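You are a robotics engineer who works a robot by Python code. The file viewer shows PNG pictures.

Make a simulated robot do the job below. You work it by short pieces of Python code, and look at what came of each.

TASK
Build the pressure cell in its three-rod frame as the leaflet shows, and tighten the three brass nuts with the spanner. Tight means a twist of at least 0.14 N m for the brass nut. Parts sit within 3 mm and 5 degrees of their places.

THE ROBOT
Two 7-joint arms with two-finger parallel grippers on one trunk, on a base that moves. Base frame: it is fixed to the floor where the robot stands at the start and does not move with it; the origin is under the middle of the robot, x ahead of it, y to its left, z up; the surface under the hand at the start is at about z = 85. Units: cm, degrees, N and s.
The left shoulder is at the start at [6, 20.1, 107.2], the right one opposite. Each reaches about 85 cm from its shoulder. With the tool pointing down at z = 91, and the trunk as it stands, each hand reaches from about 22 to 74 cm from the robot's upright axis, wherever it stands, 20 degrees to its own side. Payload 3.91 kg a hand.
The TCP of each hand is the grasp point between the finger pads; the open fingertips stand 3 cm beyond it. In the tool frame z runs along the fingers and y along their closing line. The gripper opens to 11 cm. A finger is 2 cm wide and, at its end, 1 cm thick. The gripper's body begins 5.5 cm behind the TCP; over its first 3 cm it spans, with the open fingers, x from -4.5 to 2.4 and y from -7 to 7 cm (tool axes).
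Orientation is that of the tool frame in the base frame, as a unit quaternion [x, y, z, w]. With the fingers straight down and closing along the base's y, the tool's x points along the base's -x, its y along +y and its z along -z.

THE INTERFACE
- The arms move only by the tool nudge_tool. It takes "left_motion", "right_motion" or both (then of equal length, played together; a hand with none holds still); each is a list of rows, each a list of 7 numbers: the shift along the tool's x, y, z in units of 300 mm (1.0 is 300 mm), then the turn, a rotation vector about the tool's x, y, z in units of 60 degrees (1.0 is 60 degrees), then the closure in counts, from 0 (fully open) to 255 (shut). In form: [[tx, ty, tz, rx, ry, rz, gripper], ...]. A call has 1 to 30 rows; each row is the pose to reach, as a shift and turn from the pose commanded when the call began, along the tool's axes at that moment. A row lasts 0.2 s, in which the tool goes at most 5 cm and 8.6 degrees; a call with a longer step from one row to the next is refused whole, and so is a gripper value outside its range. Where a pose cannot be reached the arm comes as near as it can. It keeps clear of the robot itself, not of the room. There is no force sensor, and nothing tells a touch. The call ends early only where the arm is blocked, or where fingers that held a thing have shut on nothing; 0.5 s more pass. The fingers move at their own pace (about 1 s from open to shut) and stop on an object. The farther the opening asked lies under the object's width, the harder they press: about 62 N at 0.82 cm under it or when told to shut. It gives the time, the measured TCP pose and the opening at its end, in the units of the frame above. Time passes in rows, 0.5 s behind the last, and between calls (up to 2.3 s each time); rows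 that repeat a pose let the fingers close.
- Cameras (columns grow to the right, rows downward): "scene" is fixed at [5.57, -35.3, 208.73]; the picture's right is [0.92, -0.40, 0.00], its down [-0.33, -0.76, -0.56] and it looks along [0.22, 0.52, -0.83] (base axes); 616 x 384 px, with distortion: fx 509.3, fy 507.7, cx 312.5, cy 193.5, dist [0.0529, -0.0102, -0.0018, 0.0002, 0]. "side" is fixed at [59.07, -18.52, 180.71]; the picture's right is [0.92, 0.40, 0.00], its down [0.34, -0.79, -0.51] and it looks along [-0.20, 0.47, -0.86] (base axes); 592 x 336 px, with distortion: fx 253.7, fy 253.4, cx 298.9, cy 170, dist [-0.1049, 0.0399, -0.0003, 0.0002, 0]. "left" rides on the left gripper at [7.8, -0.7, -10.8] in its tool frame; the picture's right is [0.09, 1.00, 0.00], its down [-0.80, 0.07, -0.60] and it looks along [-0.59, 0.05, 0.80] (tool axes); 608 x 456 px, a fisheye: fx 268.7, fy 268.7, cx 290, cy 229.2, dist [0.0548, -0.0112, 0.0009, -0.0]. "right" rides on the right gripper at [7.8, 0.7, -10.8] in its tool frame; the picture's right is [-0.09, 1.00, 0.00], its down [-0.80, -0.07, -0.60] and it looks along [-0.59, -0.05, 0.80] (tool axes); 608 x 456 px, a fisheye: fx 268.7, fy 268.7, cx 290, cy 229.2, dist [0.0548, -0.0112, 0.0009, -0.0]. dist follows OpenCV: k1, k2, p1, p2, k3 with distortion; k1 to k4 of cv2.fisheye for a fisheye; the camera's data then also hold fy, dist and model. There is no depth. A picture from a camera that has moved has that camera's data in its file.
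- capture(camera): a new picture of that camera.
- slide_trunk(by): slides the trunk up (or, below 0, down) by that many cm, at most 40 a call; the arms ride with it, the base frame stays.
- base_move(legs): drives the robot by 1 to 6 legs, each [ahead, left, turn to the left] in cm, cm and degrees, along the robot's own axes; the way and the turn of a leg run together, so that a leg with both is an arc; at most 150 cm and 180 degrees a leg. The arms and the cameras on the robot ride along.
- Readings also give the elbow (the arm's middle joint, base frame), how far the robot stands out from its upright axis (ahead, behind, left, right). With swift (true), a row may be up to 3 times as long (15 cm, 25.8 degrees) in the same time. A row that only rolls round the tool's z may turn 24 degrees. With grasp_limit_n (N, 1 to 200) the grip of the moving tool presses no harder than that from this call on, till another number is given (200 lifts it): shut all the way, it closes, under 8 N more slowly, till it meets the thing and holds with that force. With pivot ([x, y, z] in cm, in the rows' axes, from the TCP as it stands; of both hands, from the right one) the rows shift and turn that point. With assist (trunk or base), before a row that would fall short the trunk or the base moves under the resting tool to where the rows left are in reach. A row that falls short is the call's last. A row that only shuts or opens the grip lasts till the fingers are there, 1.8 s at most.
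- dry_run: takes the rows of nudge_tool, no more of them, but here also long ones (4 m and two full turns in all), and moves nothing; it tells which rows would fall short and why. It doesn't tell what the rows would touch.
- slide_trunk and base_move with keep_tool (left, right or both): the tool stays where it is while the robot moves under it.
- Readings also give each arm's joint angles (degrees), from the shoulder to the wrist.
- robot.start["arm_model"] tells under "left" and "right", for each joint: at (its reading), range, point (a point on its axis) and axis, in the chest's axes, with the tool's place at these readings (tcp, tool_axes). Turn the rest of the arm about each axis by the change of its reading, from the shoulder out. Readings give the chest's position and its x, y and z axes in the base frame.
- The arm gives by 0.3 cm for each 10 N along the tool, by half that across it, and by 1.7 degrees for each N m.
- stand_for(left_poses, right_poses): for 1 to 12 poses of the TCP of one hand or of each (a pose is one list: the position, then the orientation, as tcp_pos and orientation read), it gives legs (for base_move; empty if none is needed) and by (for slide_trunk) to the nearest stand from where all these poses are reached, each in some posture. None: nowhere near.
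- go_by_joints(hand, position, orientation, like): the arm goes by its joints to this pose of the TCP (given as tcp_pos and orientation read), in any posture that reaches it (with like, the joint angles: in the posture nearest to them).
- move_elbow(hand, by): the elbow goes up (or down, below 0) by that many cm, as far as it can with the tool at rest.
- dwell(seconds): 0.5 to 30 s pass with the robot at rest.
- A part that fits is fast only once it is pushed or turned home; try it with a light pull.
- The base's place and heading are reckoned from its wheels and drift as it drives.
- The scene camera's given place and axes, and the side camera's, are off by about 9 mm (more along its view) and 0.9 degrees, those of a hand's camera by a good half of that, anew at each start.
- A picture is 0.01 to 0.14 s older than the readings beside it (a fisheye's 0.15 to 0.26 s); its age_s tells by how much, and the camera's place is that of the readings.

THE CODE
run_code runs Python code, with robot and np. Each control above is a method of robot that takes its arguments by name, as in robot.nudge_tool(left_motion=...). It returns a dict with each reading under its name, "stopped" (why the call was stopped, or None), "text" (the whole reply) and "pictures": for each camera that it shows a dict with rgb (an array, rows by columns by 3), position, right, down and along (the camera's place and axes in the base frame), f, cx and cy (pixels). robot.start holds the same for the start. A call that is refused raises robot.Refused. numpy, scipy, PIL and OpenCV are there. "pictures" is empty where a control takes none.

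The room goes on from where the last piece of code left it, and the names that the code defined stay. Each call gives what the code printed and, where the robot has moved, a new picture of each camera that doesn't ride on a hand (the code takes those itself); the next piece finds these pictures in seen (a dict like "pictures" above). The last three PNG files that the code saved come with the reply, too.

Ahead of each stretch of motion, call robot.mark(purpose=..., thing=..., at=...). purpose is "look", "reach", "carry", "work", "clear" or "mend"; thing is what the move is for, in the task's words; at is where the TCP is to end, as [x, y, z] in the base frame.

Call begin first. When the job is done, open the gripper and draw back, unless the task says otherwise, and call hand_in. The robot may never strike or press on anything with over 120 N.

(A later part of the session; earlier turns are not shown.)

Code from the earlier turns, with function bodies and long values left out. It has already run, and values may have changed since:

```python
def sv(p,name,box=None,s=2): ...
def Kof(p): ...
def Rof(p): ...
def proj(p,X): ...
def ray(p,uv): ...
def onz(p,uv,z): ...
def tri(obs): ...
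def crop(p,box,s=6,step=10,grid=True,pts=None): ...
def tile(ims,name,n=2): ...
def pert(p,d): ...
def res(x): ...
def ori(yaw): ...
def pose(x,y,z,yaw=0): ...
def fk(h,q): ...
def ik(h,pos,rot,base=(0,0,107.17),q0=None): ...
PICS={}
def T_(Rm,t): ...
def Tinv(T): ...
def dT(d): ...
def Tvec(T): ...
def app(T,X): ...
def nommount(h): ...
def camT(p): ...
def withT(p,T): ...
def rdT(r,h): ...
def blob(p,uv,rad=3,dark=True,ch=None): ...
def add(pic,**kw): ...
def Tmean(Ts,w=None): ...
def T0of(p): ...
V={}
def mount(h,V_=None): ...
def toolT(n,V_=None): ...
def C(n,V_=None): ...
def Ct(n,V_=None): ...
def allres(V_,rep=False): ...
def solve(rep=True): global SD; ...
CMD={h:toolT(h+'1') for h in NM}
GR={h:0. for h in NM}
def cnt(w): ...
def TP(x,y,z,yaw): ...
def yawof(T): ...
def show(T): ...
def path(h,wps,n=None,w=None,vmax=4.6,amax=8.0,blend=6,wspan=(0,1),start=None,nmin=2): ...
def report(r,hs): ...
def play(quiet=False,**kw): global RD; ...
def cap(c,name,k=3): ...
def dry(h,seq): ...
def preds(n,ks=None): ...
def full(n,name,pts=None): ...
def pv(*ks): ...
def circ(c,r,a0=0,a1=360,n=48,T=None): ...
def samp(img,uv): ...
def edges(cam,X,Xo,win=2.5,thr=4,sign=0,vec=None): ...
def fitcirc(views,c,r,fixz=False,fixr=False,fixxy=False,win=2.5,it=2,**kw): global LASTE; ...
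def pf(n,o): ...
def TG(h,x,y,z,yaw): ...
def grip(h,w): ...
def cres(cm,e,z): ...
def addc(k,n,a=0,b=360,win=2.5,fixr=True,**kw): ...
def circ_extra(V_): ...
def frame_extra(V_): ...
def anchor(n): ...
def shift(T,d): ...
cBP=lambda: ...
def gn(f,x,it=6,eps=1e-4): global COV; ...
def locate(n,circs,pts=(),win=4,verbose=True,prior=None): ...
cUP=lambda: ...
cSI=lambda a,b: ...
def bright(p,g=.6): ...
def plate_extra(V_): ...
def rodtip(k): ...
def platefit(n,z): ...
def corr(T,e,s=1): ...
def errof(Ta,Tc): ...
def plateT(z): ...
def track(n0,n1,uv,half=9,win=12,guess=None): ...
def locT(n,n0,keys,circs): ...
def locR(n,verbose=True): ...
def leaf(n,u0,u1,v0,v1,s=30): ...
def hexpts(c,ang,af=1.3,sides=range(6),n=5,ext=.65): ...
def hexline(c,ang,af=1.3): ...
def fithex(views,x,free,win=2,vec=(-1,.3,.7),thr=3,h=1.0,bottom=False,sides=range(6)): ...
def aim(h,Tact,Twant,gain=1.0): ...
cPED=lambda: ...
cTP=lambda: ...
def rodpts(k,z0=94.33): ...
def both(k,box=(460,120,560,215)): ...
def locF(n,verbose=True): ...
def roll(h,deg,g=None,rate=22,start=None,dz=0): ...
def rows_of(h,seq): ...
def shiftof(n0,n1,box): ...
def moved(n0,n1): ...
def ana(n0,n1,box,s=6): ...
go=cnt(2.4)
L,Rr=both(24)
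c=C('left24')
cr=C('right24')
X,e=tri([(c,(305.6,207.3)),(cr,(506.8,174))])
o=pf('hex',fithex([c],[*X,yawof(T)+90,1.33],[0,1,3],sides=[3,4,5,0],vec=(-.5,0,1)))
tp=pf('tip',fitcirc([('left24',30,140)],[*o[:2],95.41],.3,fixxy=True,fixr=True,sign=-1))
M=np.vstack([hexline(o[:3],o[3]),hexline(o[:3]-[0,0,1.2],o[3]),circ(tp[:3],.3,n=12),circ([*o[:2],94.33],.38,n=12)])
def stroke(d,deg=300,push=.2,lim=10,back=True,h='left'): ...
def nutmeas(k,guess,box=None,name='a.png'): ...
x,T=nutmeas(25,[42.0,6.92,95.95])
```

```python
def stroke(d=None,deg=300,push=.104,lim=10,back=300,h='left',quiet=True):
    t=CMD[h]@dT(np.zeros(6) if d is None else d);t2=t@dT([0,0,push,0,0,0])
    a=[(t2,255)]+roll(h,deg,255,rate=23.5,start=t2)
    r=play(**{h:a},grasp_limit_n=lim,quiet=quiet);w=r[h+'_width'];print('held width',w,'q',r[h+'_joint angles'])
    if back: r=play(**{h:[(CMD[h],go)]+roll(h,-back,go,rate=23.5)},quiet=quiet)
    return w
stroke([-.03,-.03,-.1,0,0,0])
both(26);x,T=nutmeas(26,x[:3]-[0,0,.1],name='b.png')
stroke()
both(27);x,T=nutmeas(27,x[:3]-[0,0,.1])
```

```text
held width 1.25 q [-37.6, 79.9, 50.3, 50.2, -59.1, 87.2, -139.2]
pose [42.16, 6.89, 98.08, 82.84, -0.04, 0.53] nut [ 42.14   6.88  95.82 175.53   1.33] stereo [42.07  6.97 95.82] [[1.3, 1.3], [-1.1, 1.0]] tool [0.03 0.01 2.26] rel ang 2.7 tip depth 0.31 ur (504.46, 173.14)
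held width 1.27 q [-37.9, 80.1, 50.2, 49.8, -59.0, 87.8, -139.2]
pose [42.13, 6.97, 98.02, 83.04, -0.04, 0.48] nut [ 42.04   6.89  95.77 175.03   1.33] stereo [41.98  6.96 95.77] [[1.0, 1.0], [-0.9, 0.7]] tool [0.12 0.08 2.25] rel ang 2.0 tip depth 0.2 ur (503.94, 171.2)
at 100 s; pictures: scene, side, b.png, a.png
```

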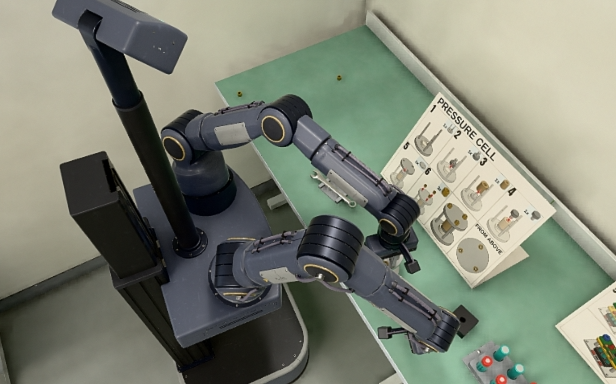

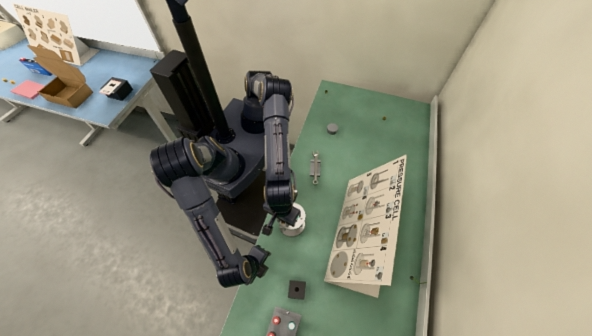

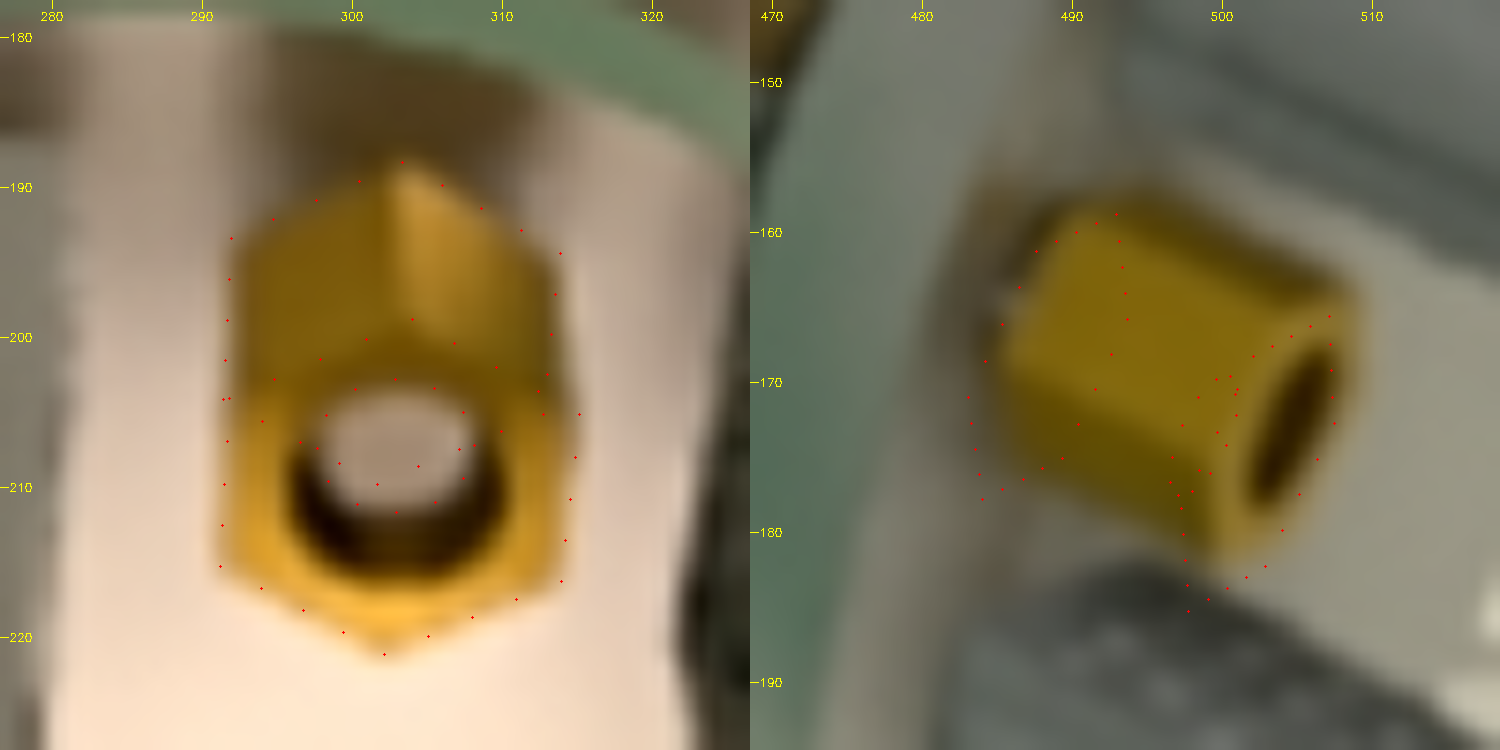

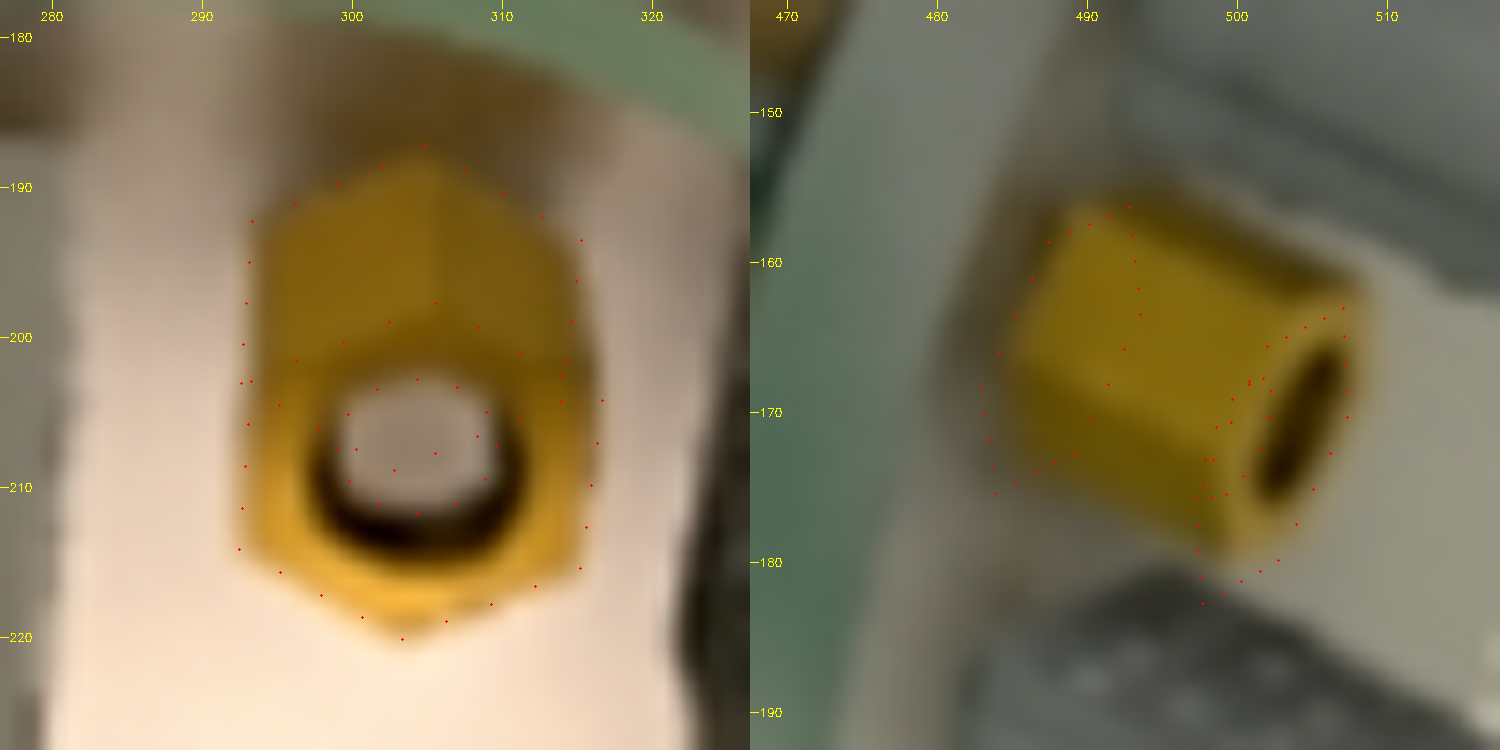

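```python
def relang(n,zt=2.2):
    T=locF(n,False);c=C(n);y=yawof(T);best=None
    for a0 in (0,15,30,45):
        try: o=fithex([c],[*app(T,[0,0,zt]),y+90+a0,1.33],[0,1,3],sides=[k for k in range(6) if np.cos(np.radians(90+a0+60*k))>-.2],vec=(-.5,0,1),win=3)
        except Exception as e: continue
        if best is None or o[1]<best[1]: best=o
    return T,best
t=CMD['left']@dT([.08,.06,.15,0,0,0])
r=play(left=[(t,255)]+roll('left',100,255,start=t),grasp_limit_n=3)
L,Rr=both(28);T,o=relang('left28');print(show(T),o,o[0][3]-yawof(T)-90)
tile([crop(L,(255,150,355,245),8,10),crop(Rr,(380,75,560,230),5)],'a.png',2)
```

```text
left cmd [42.19, 7.31, 97.98, -16.9, -0.38, -0.2] rd [41.63, 6.96, 97.66, -17.14, -0.02, -0.11] d [-0.56 -0.35 -0.32] w 1.24 q [-46.8, 73.8, 23.3, 49.6, -33.6, 79.1, 52.7]
t 102.0 stopped None chest [2.93, 34.79, 107.15]
[41.89, 7.01, 97.71, -17.2, 0.18, 0.17] (array([ 42.06688078,   6.98396595,  95.51071162, 132.82490247,
         1.33      ]), 0.08, 15) 60.02560658962298
at 102 s; pictures: scene, side, a.png
```

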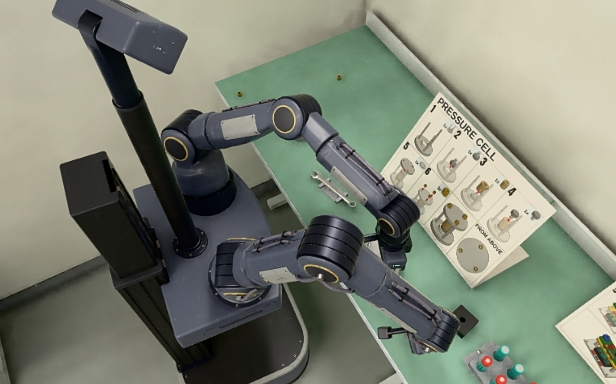

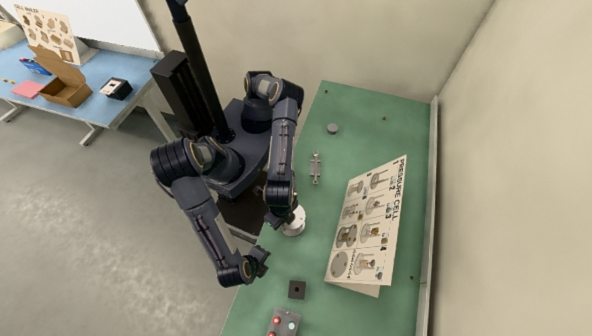

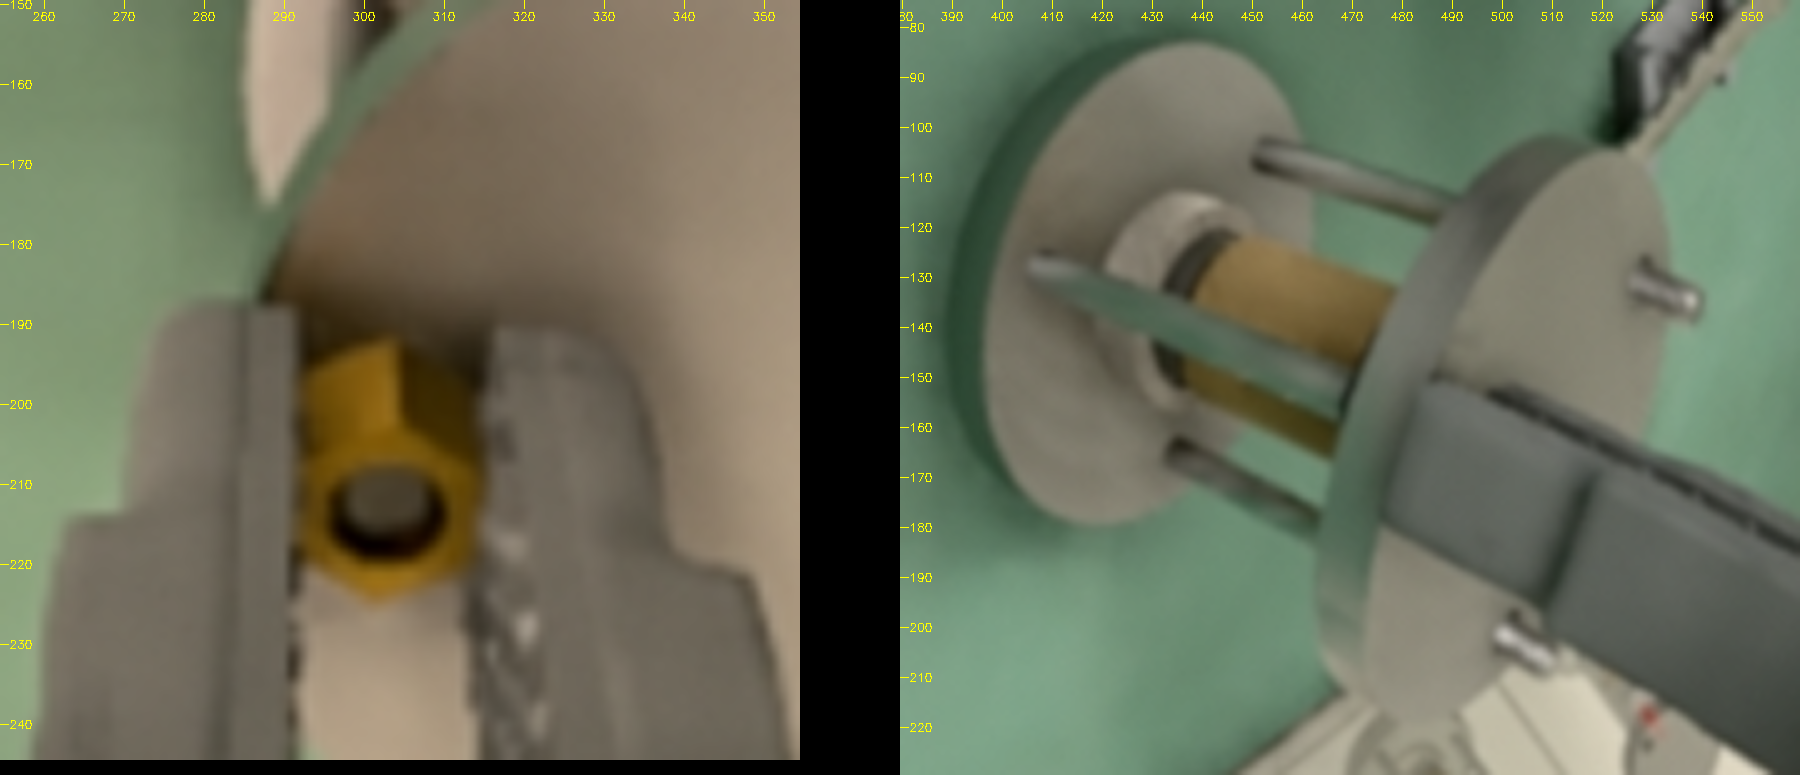

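```python
tile([leaf('left21',.50,.69,.26,.43,150),leaf('left21',.78,.97,.08,.25,150)],'a.png',1)
cr=C('right19')
def rodz(k,cr): 
    return np.vstack([circ([*V[k][:2],z],r_,n=16) for z,r_ in ((95.41,.3),(94.33,.5))])
tile([crop(PICS['right19'],(int(u[0])-22,int(u[1])-16,int(u[0])+8,int(u[1])+10),16,5,pts=proj(cr,rodz(k,cr))) for k in('R1t','R2t','R3t') for u in proj(cr,V[k])]+[crop(PICS['right18'],(int(u[0])-22,int(u[1])-16,int(u[0])+8,int(u[1])+10),16,5,pts=proj(C('right18'),rodz(k,cr))) for k in('R1t','R2t','R3t') for u in proj(cr,V[k])]+[crop(PICS['left18'],(int(u[0])-15,int(u[1])-20,int(u[0])+15,int(u[1])+8),16,5,pts=proj(C('left18'),rodz(k,cr))) for k in('R1t','R2t','R3t') for u in proj(C('left18'),V[k])],'b.png',3)
```

```text
at 102 s; pictures: a.png, b.png
```

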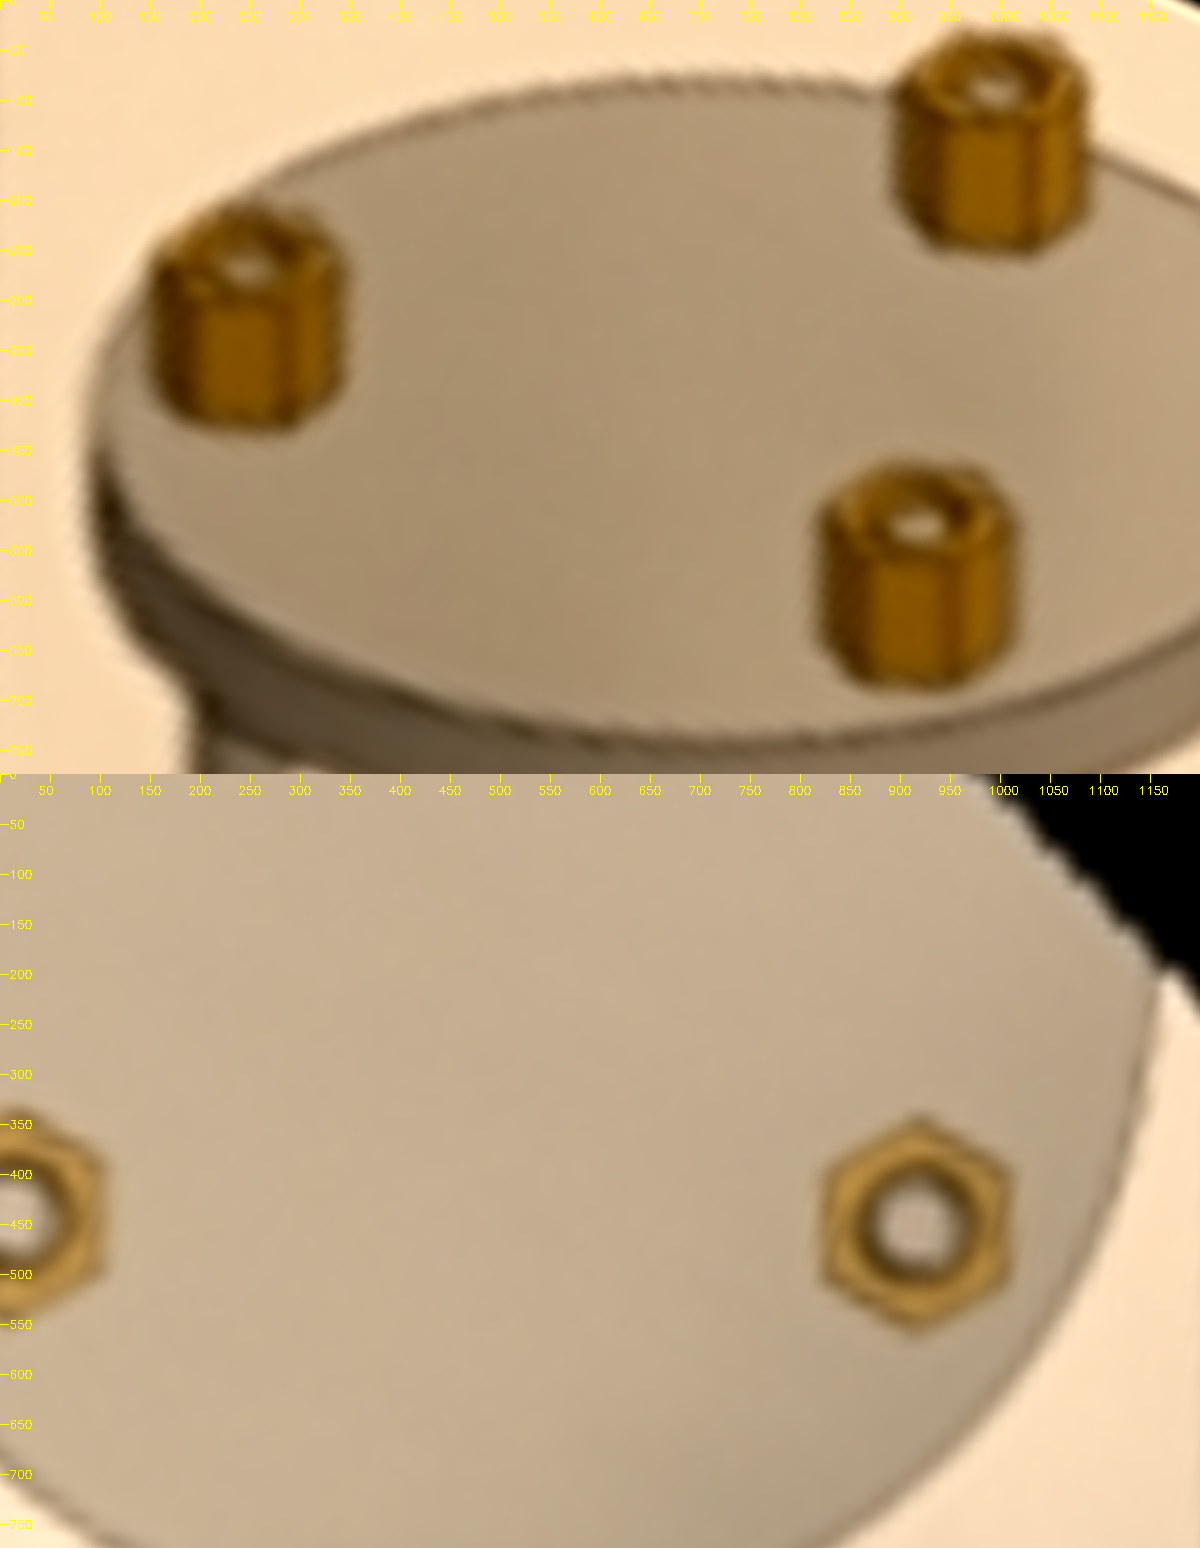

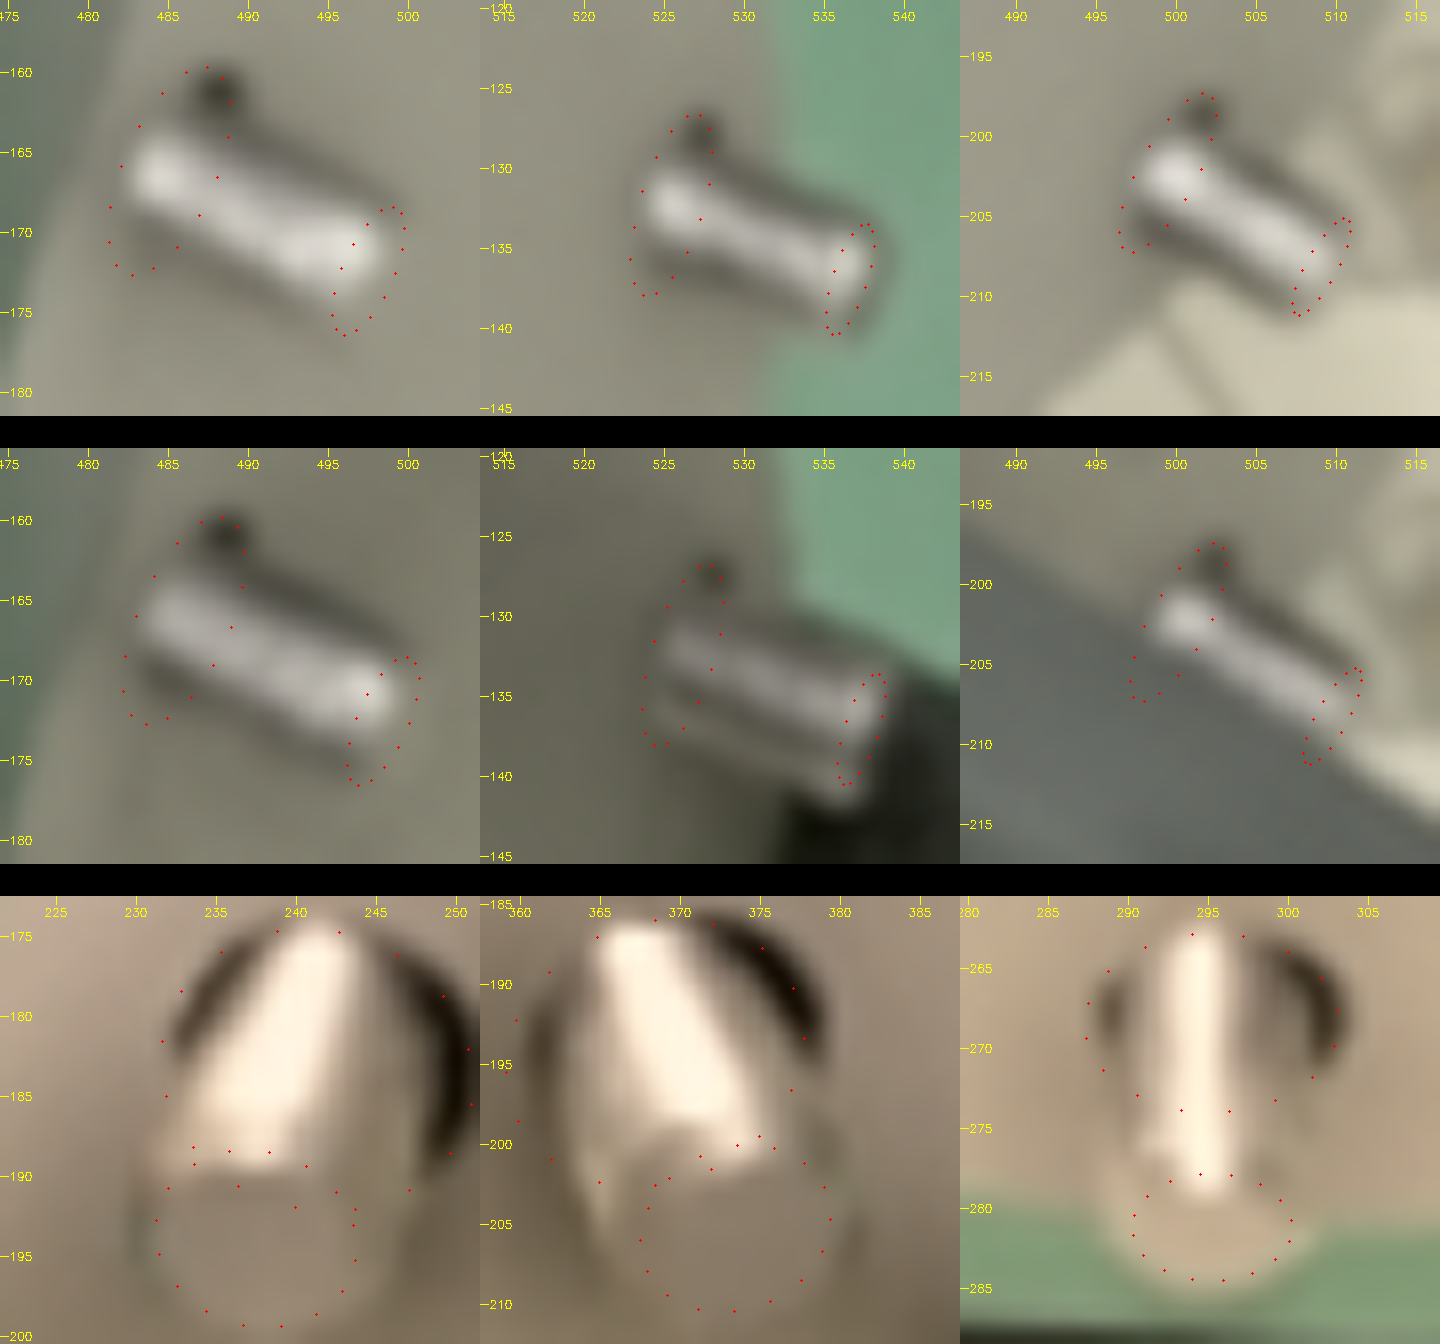

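```python
KK=[28]
def nxt(): KK[0]+=1;return KK[0]
def frmove(n0,n1): 
    return [ (track(n0,n1,u,7,14)-np.array(u)).tolist() for u in [(410,128),(455,106),(438,166)]]
def creep(total,step=50):
    done=0
    while done<total:
        k0=KK[0];d=min(step,total-done)
        r=play(left=roll('left',d,255),quiet=True);done+=d
        k=nxt();both(k);m=frmove('right%d'%k0,'right%d'%k)
        print(k,'turned',done,'w',r['left_width'],'j7',r['left_joint angles'][6],'frame',m)
        if r['left_width']>1.33 or np.abs(m).max()>2.5: return True
    return False
print(creep(200))
k=KK[0];L=PICS['left%d'%k];Rr=PICS['right%d'%k]
tile([crop(L,(255,150,355,245),8,10),crop(Rr,(380,75,560,230),5)],'a.png',2)
```

```text
29 turned 50 w 1.28 j7 5.0 frame [[-0.25, 1.25], [0.0, 0.25], [-0.25, 0.5]]
30 turned 100 w 1.28 j7 -42.2 frame [[-0.25, 0.0], [0.25, 0.0], [0.25, -0.25]]
31 turned 150 w 1.28 j7 -90.6 frame [[0.0, -0.25], [-0.25, 0.0], [-0.25, 0.25]]
32 turned 200 w 1.28 j7 -139.4 frame [[0.25, 0.25], [0.0, 0.0], [0.0, -0.25]]
False
at 107 s; pictures: scene, side, a.png
```

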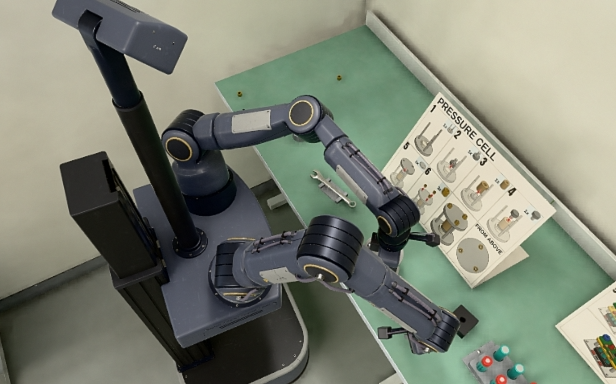

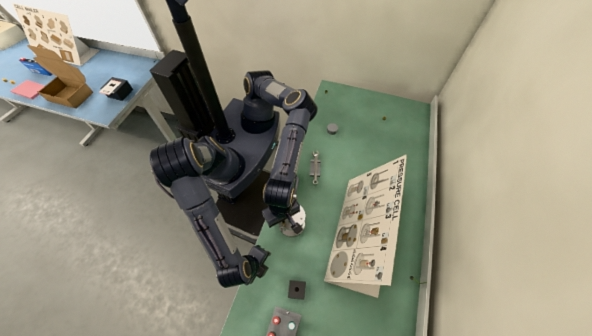

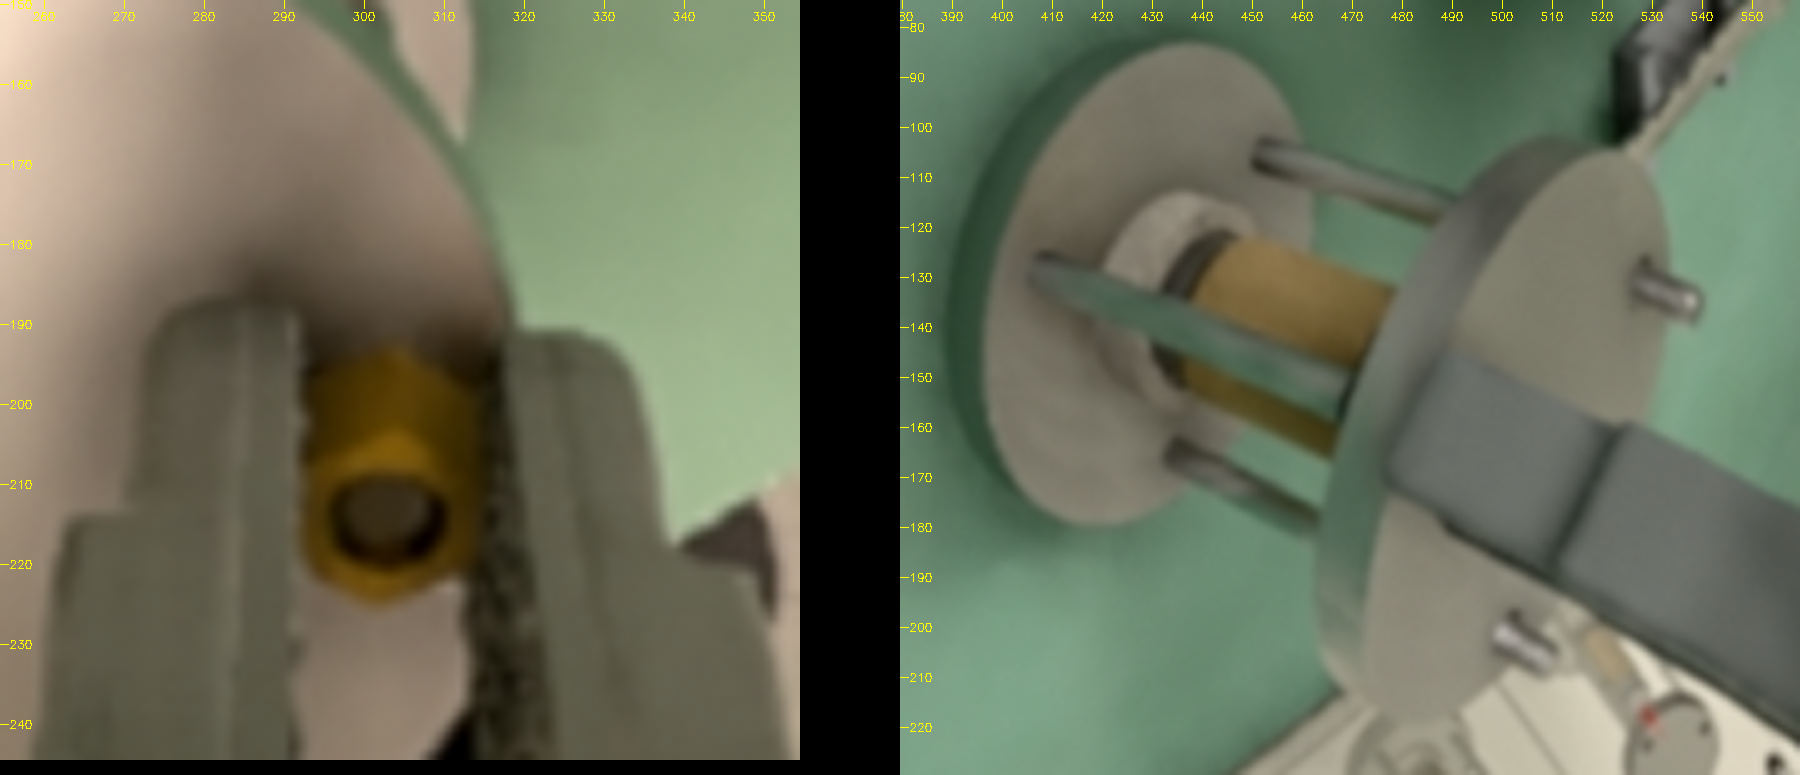

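```python
r=play(left=[(CMD['left'],go)]+roll('left',-300,go,rate=23.5))
k=nxt();both(k);x,T=nutmeas(k,x[:3]-[0,0,.1])
tile([crop(PICS['right%d'%j],(460,100,550,225),5) for j in (19,27,k)],'b.png',3)
```

```text
left cmd [42.19, 7.31, 97.98, 83.1, -0.38, -0.2] rd [41.75, 7.24, 97.78, 83.19, -0.09, -0.08] d [-0.44 -0.07 -0.2 ] w 2.38 q [-53.2, 72.0, 6.7, 49.8, -17.8, 75.9, 146.7]
t 110.6 stopped None chest [2.98, 34.85, 107.12]
pose [42.06, 6.88, 97.83, 83.09, -0.2, 0.41] nut [ 42.01   6.92  95.73 174.4    1.33] stereo [41.99  6.96 95.73] [[0.5, 0.5], [-0.4, 0.3]] tool [-0.03  0.04  2.1 ] rel ang 1.3 tip depth 0.15 ur (502.79, 171.46)
at 111 s; pictures: scene, side, a.png, b.png
```

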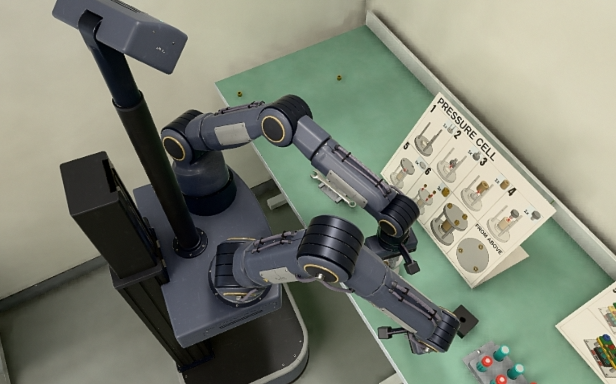

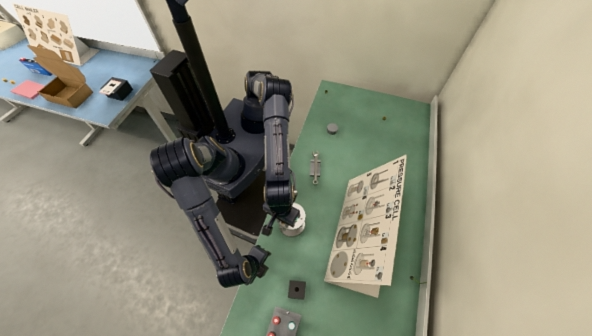

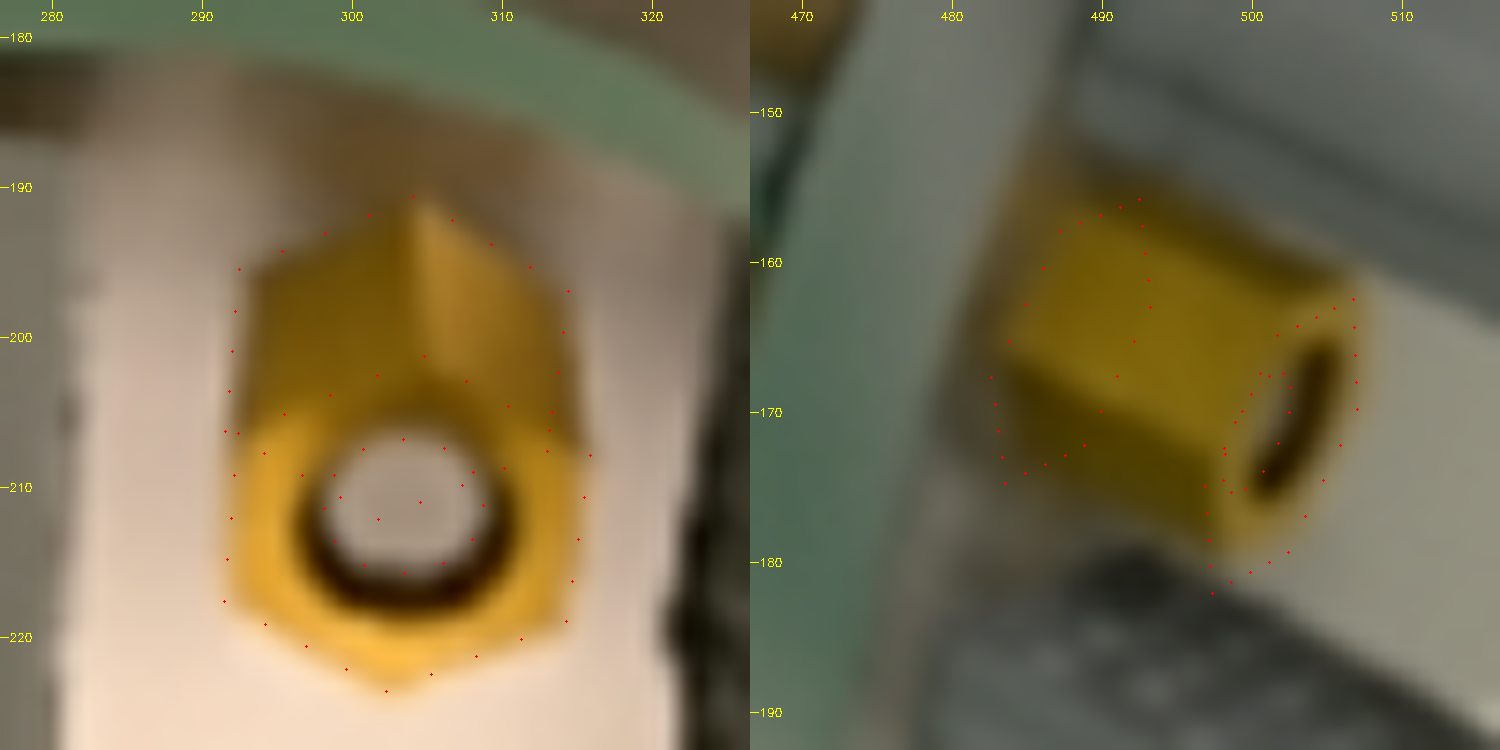

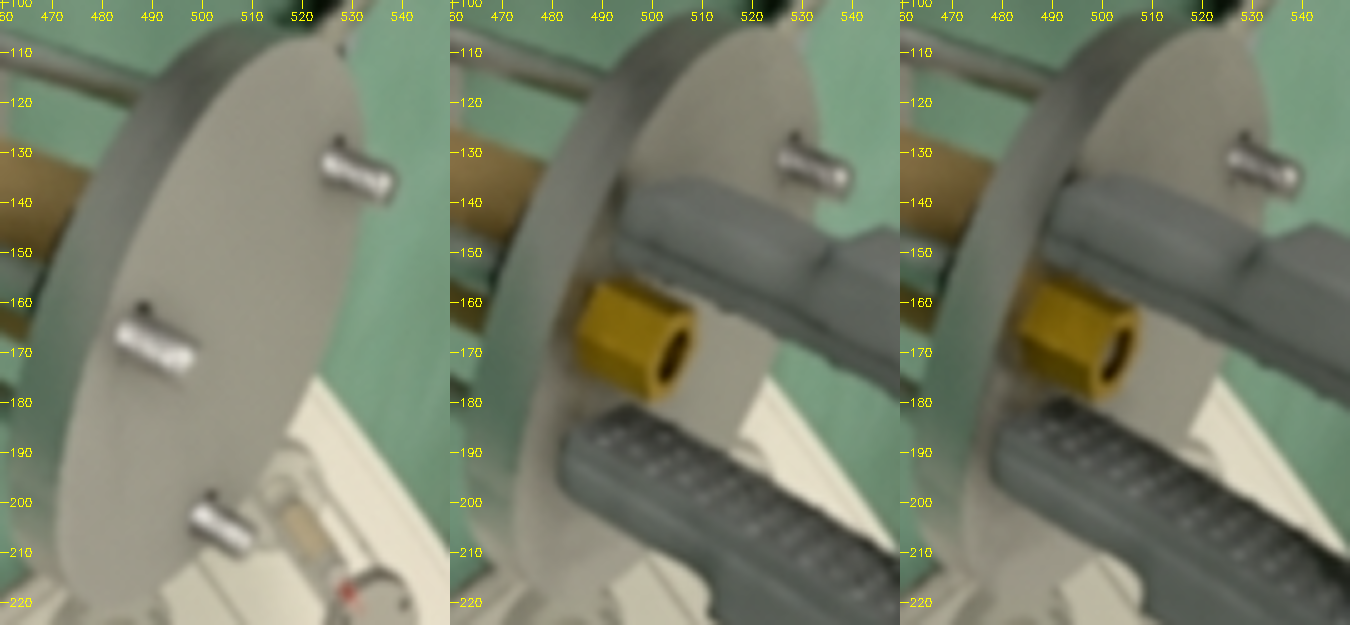

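```python
k0=KK[0]
t=CMD['left']@dT([0,0,.03,0,0,0])
r=play(left=[(t,255)]+roll('left',35,255,start=t),grasp_limit_n=3)
k=nxt();both(k);m=frmove('right%d'%k0,'right%d'%k);print(m)
if r['left_width']<1.33 and np.abs(m).max()<2.5: print(creep(140,35))
k=KK[0];L=PICS['left%d'%k];Rr=PICS['right%d'%k]
tile([crop(L,(255,150,355,245),8,10),crop(Rr,(380,75,560,230),5)],'a.png',2)
```

```text
left cmd [42.19, 7.31, 97.95, 48.1, -0.38, -0.2] rd [41.74, 7.0, 97.54, 47.65, -0.21, -0.09] d [-0.45 -0.31 -0.41] w 1.28 q [-50.5, 72.7, 13.5, 49.7, -24.2, 77.0, 113.7]
t 112.7 stopped None chest [2.95, 34.81, 107.15]
[[-0.75, 0.5], [0.5, 0.0], [0.5, 0.25]]
35 turned 35 w 1.28 j7 81.7 frame [[-0.5, -0.25], [-0.25, 0.0], [-0.5, -0.25]]
36 turned 70 w 1.28 j7 47.9 frame [[0.25, 0.25], [0.0, 0.0], [0.0, 0.0]]
37 turned 105 w 1.28 j7 14.8 frame [[0.25, 0.25], [0.0, -0.25], [0.0, -0.25]]
38 turned 140 w 1.28 j7 -18.5 frame [[-0.5, -0.75], [-0.25, 0.25], [-0.25, 0.5]]
False
at 117 s; pictures: scene, side, a.png
```

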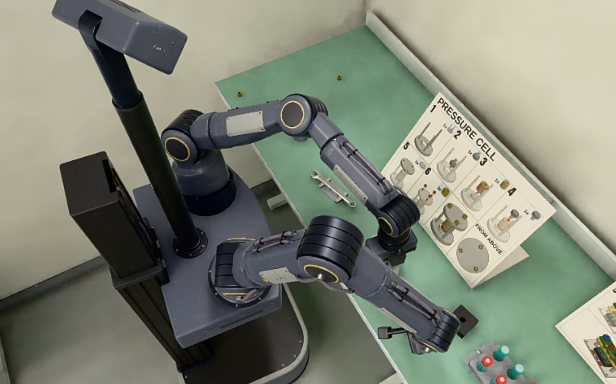

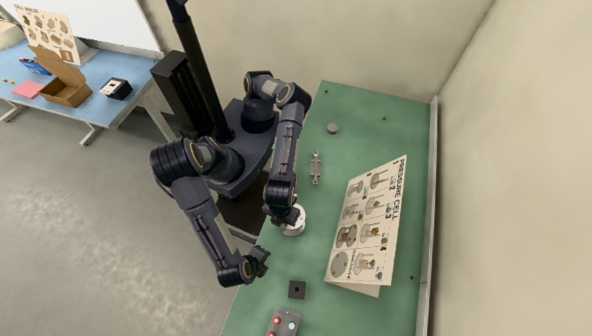

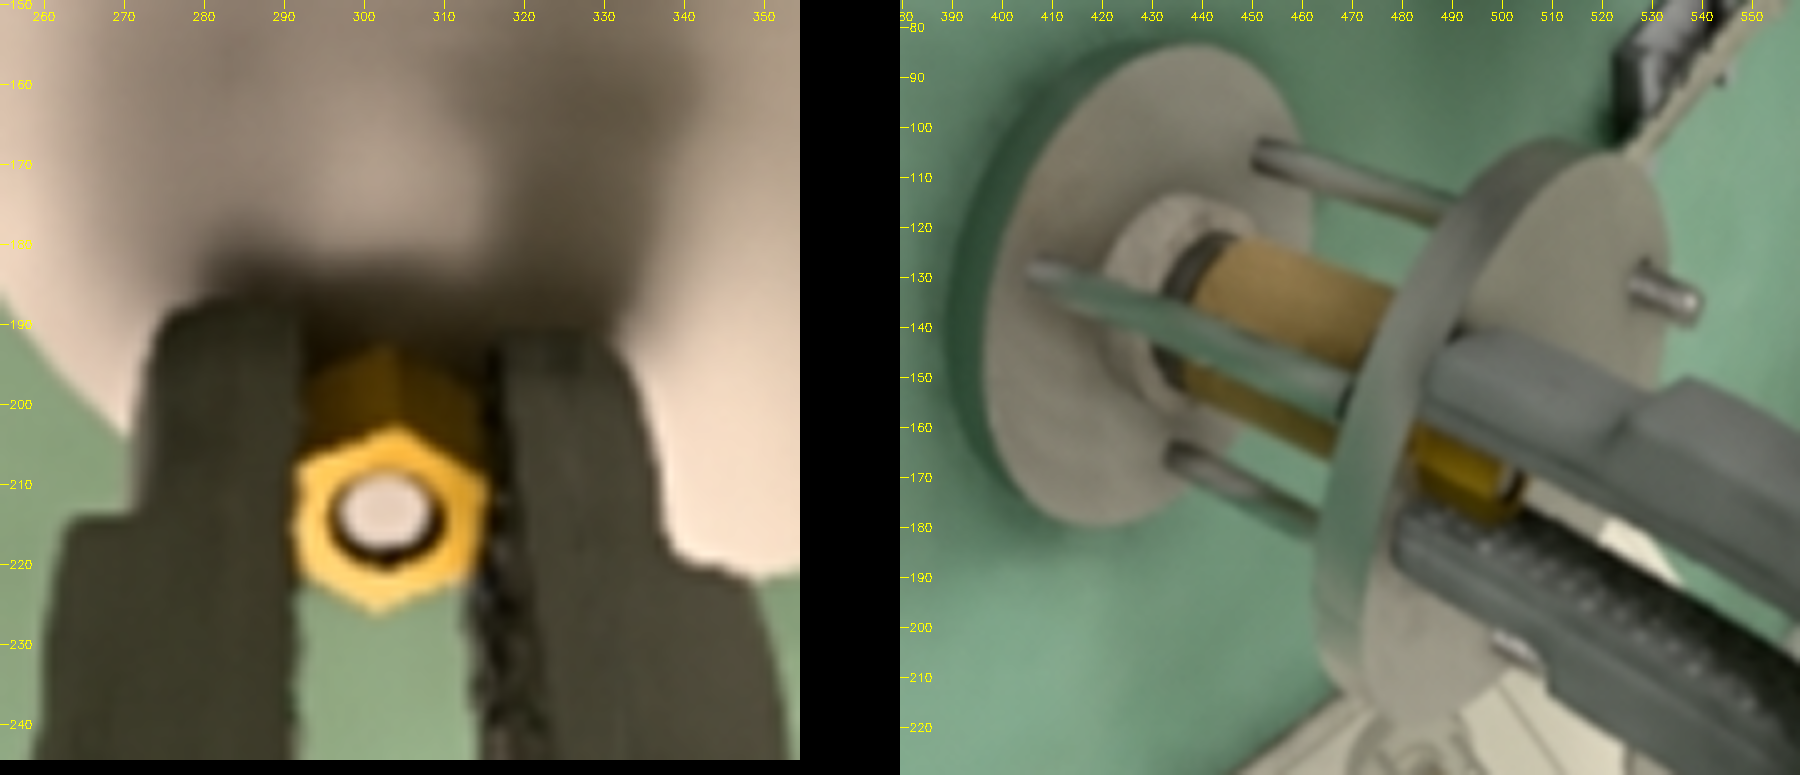

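```python
def platez(n):
    c=C(n);o=[]
    for a,b,z,vec in ((95,150,94.33,(-1,1,0)),(175,215,93.33,(-1,1,0)),(262,300,93.33,(-1,1,0))):
        try:o.append(fitcirc([(c,a,b)],[*V['TPL'][:2],z],5.0,fixxy=True,fixr=True,vec=vec,thr=1.5)[0][2]-z)
        except Exception as e:o.append(np.nan)
    return np.round(o,3)
for j in [18,19,21,24,25,27,28,29,30,31,32,33,34,35,36,37,38]: print(j,platez('right%d'%j))
def tipdepth(n,zt=2.1):
    c=Ct(n);c=withT(PICS[n],TP(0,0,0,0)@mount('left'))
    b=fitcirc([(c,-110,110)],[0,0,-zt],.42,fixz=True,fixr=True,win=3,vec=(1,0,-.3))[0]
    t=fitcirc([(c,-110,110)],b[:3]-[.05,0,0],.3,fixz=True,fixr=True,win=2,vec=(0,0,-1))[0]
    return (b[0]-t[0])*(zt+10.78)/7.2,b[1]-t[1]
for j in [27,28,29,30,31,32,33,34,35,36,37,38]: print(j,np.round(tipdepth('left%d'%j),3))
tile([ana('right33','right38',(370,70,570,240),5)],'a.png',1)
```

```text
numpy/_core/fromnumeric.py:3860: RuntimeWarning: Mean of empty slice.
  return _methods._mean(a, axis=axis, dtype=dtype,
numpy/_core/_methods.py:144: RuntimeWarning: invalid value encountered in scalar divide
  ret = ret.dtype.type(ret / rcount)
18 [0.047 0.024 0.   ]
19 [0.048 0.074 0.082]
21 [0.039 0.089 0.091]
24 [0.049 0.094 0.098]
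25 [0.05  0.094 0.086]
27 [0.059 0.079 0.096]
28 [0.05  0.074 0.107]
29 [0.055 0.075 0.09 ]
30 [0.049 0.069 0.109]
31 [0.055 0.066 0.095]
32 [0.056 0.063 0.099]
33 [0.06  0.075 0.084]
34 [0.054 0.084 0.109]
35 [0.058 0.085 0.094]
36 [0.049 0.09  0.082]
37 [0.049 0.08  0.099]
38 [0.056 0.071 0.076]
27 [0.223 0.018]
28 [0.27  0.023]
29 [0.213 0.021]
30 [0.173 0.011]
31 [0.112 0.014]
32 [0.21  0.024]
33 [0.166 0.012]
34 [0.177 0.018]
35 [0.163 0.012]
36 [0.152 0.016]
37 [0.114 0.011]
38 [0.086 0.013]
at 117 s; pictures: a.png
```

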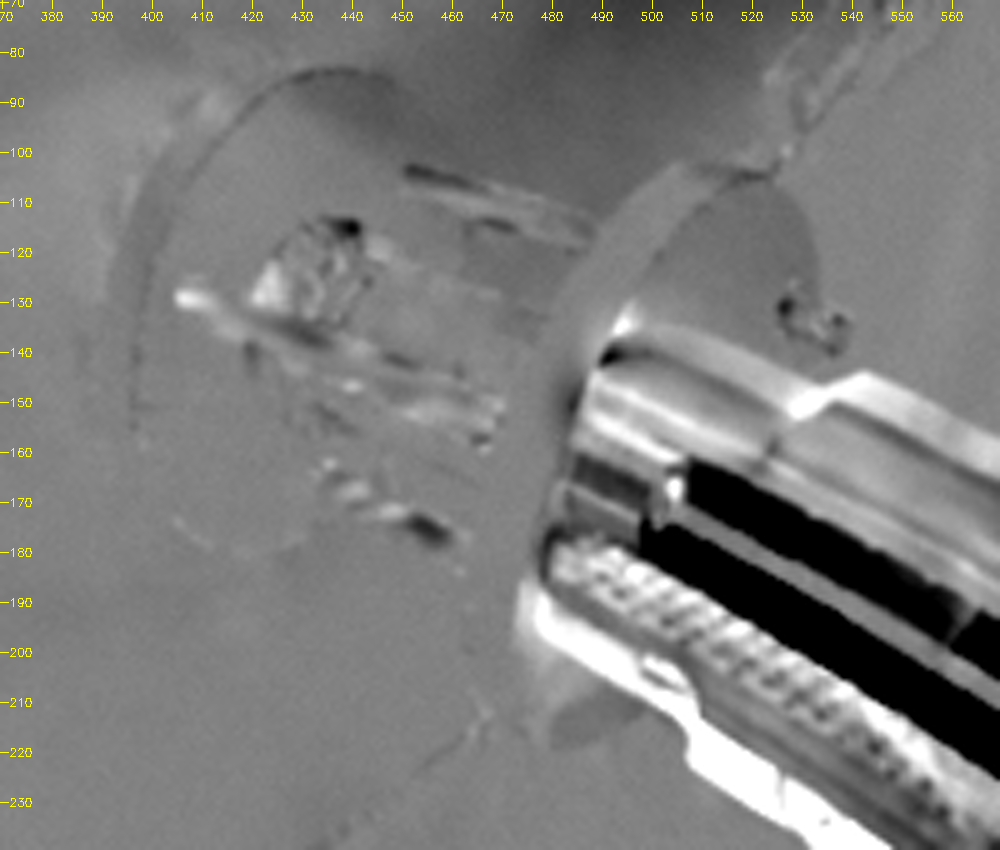

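```python
print(creep(125,42))
k=KK[0];L=PICS['left%d'%k];Rr=PICS['right%d'%k]
for j in range(39,k+1): print(j,platez('right%d'%j),np.round(tipdepth('left%d'%j),3))
tile([crop(L,(255,150,355,245),8,10),crop(Rr,(380,75,560,230),5)],'a.png',2)
```

```text
39 turned 42 w 1.28 j7 -58.7 frame [[-0.25, -0.25], [-0.25, 0.0], [-0.25, -0.25]]
40 turned 84 w 1.28 j7 -99.6 frame [[0.25, 0.25], [0.25, -0.25], [0.5, 0.0]]
41 turned 125 w 1.28 j7 -139.4 frame [[-0.25, -0.25], [-0.25, 0.0], [0.25, 0.25]]
False
39 [0.05  0.072 0.067] [0.092 0.012]
40 [0.062 0.07  0.062] [0.057 0.013]
41 [0.059 0.088 0.064] [0.086 0.012]
at 120 s; pictures: scene, side, a.png
```

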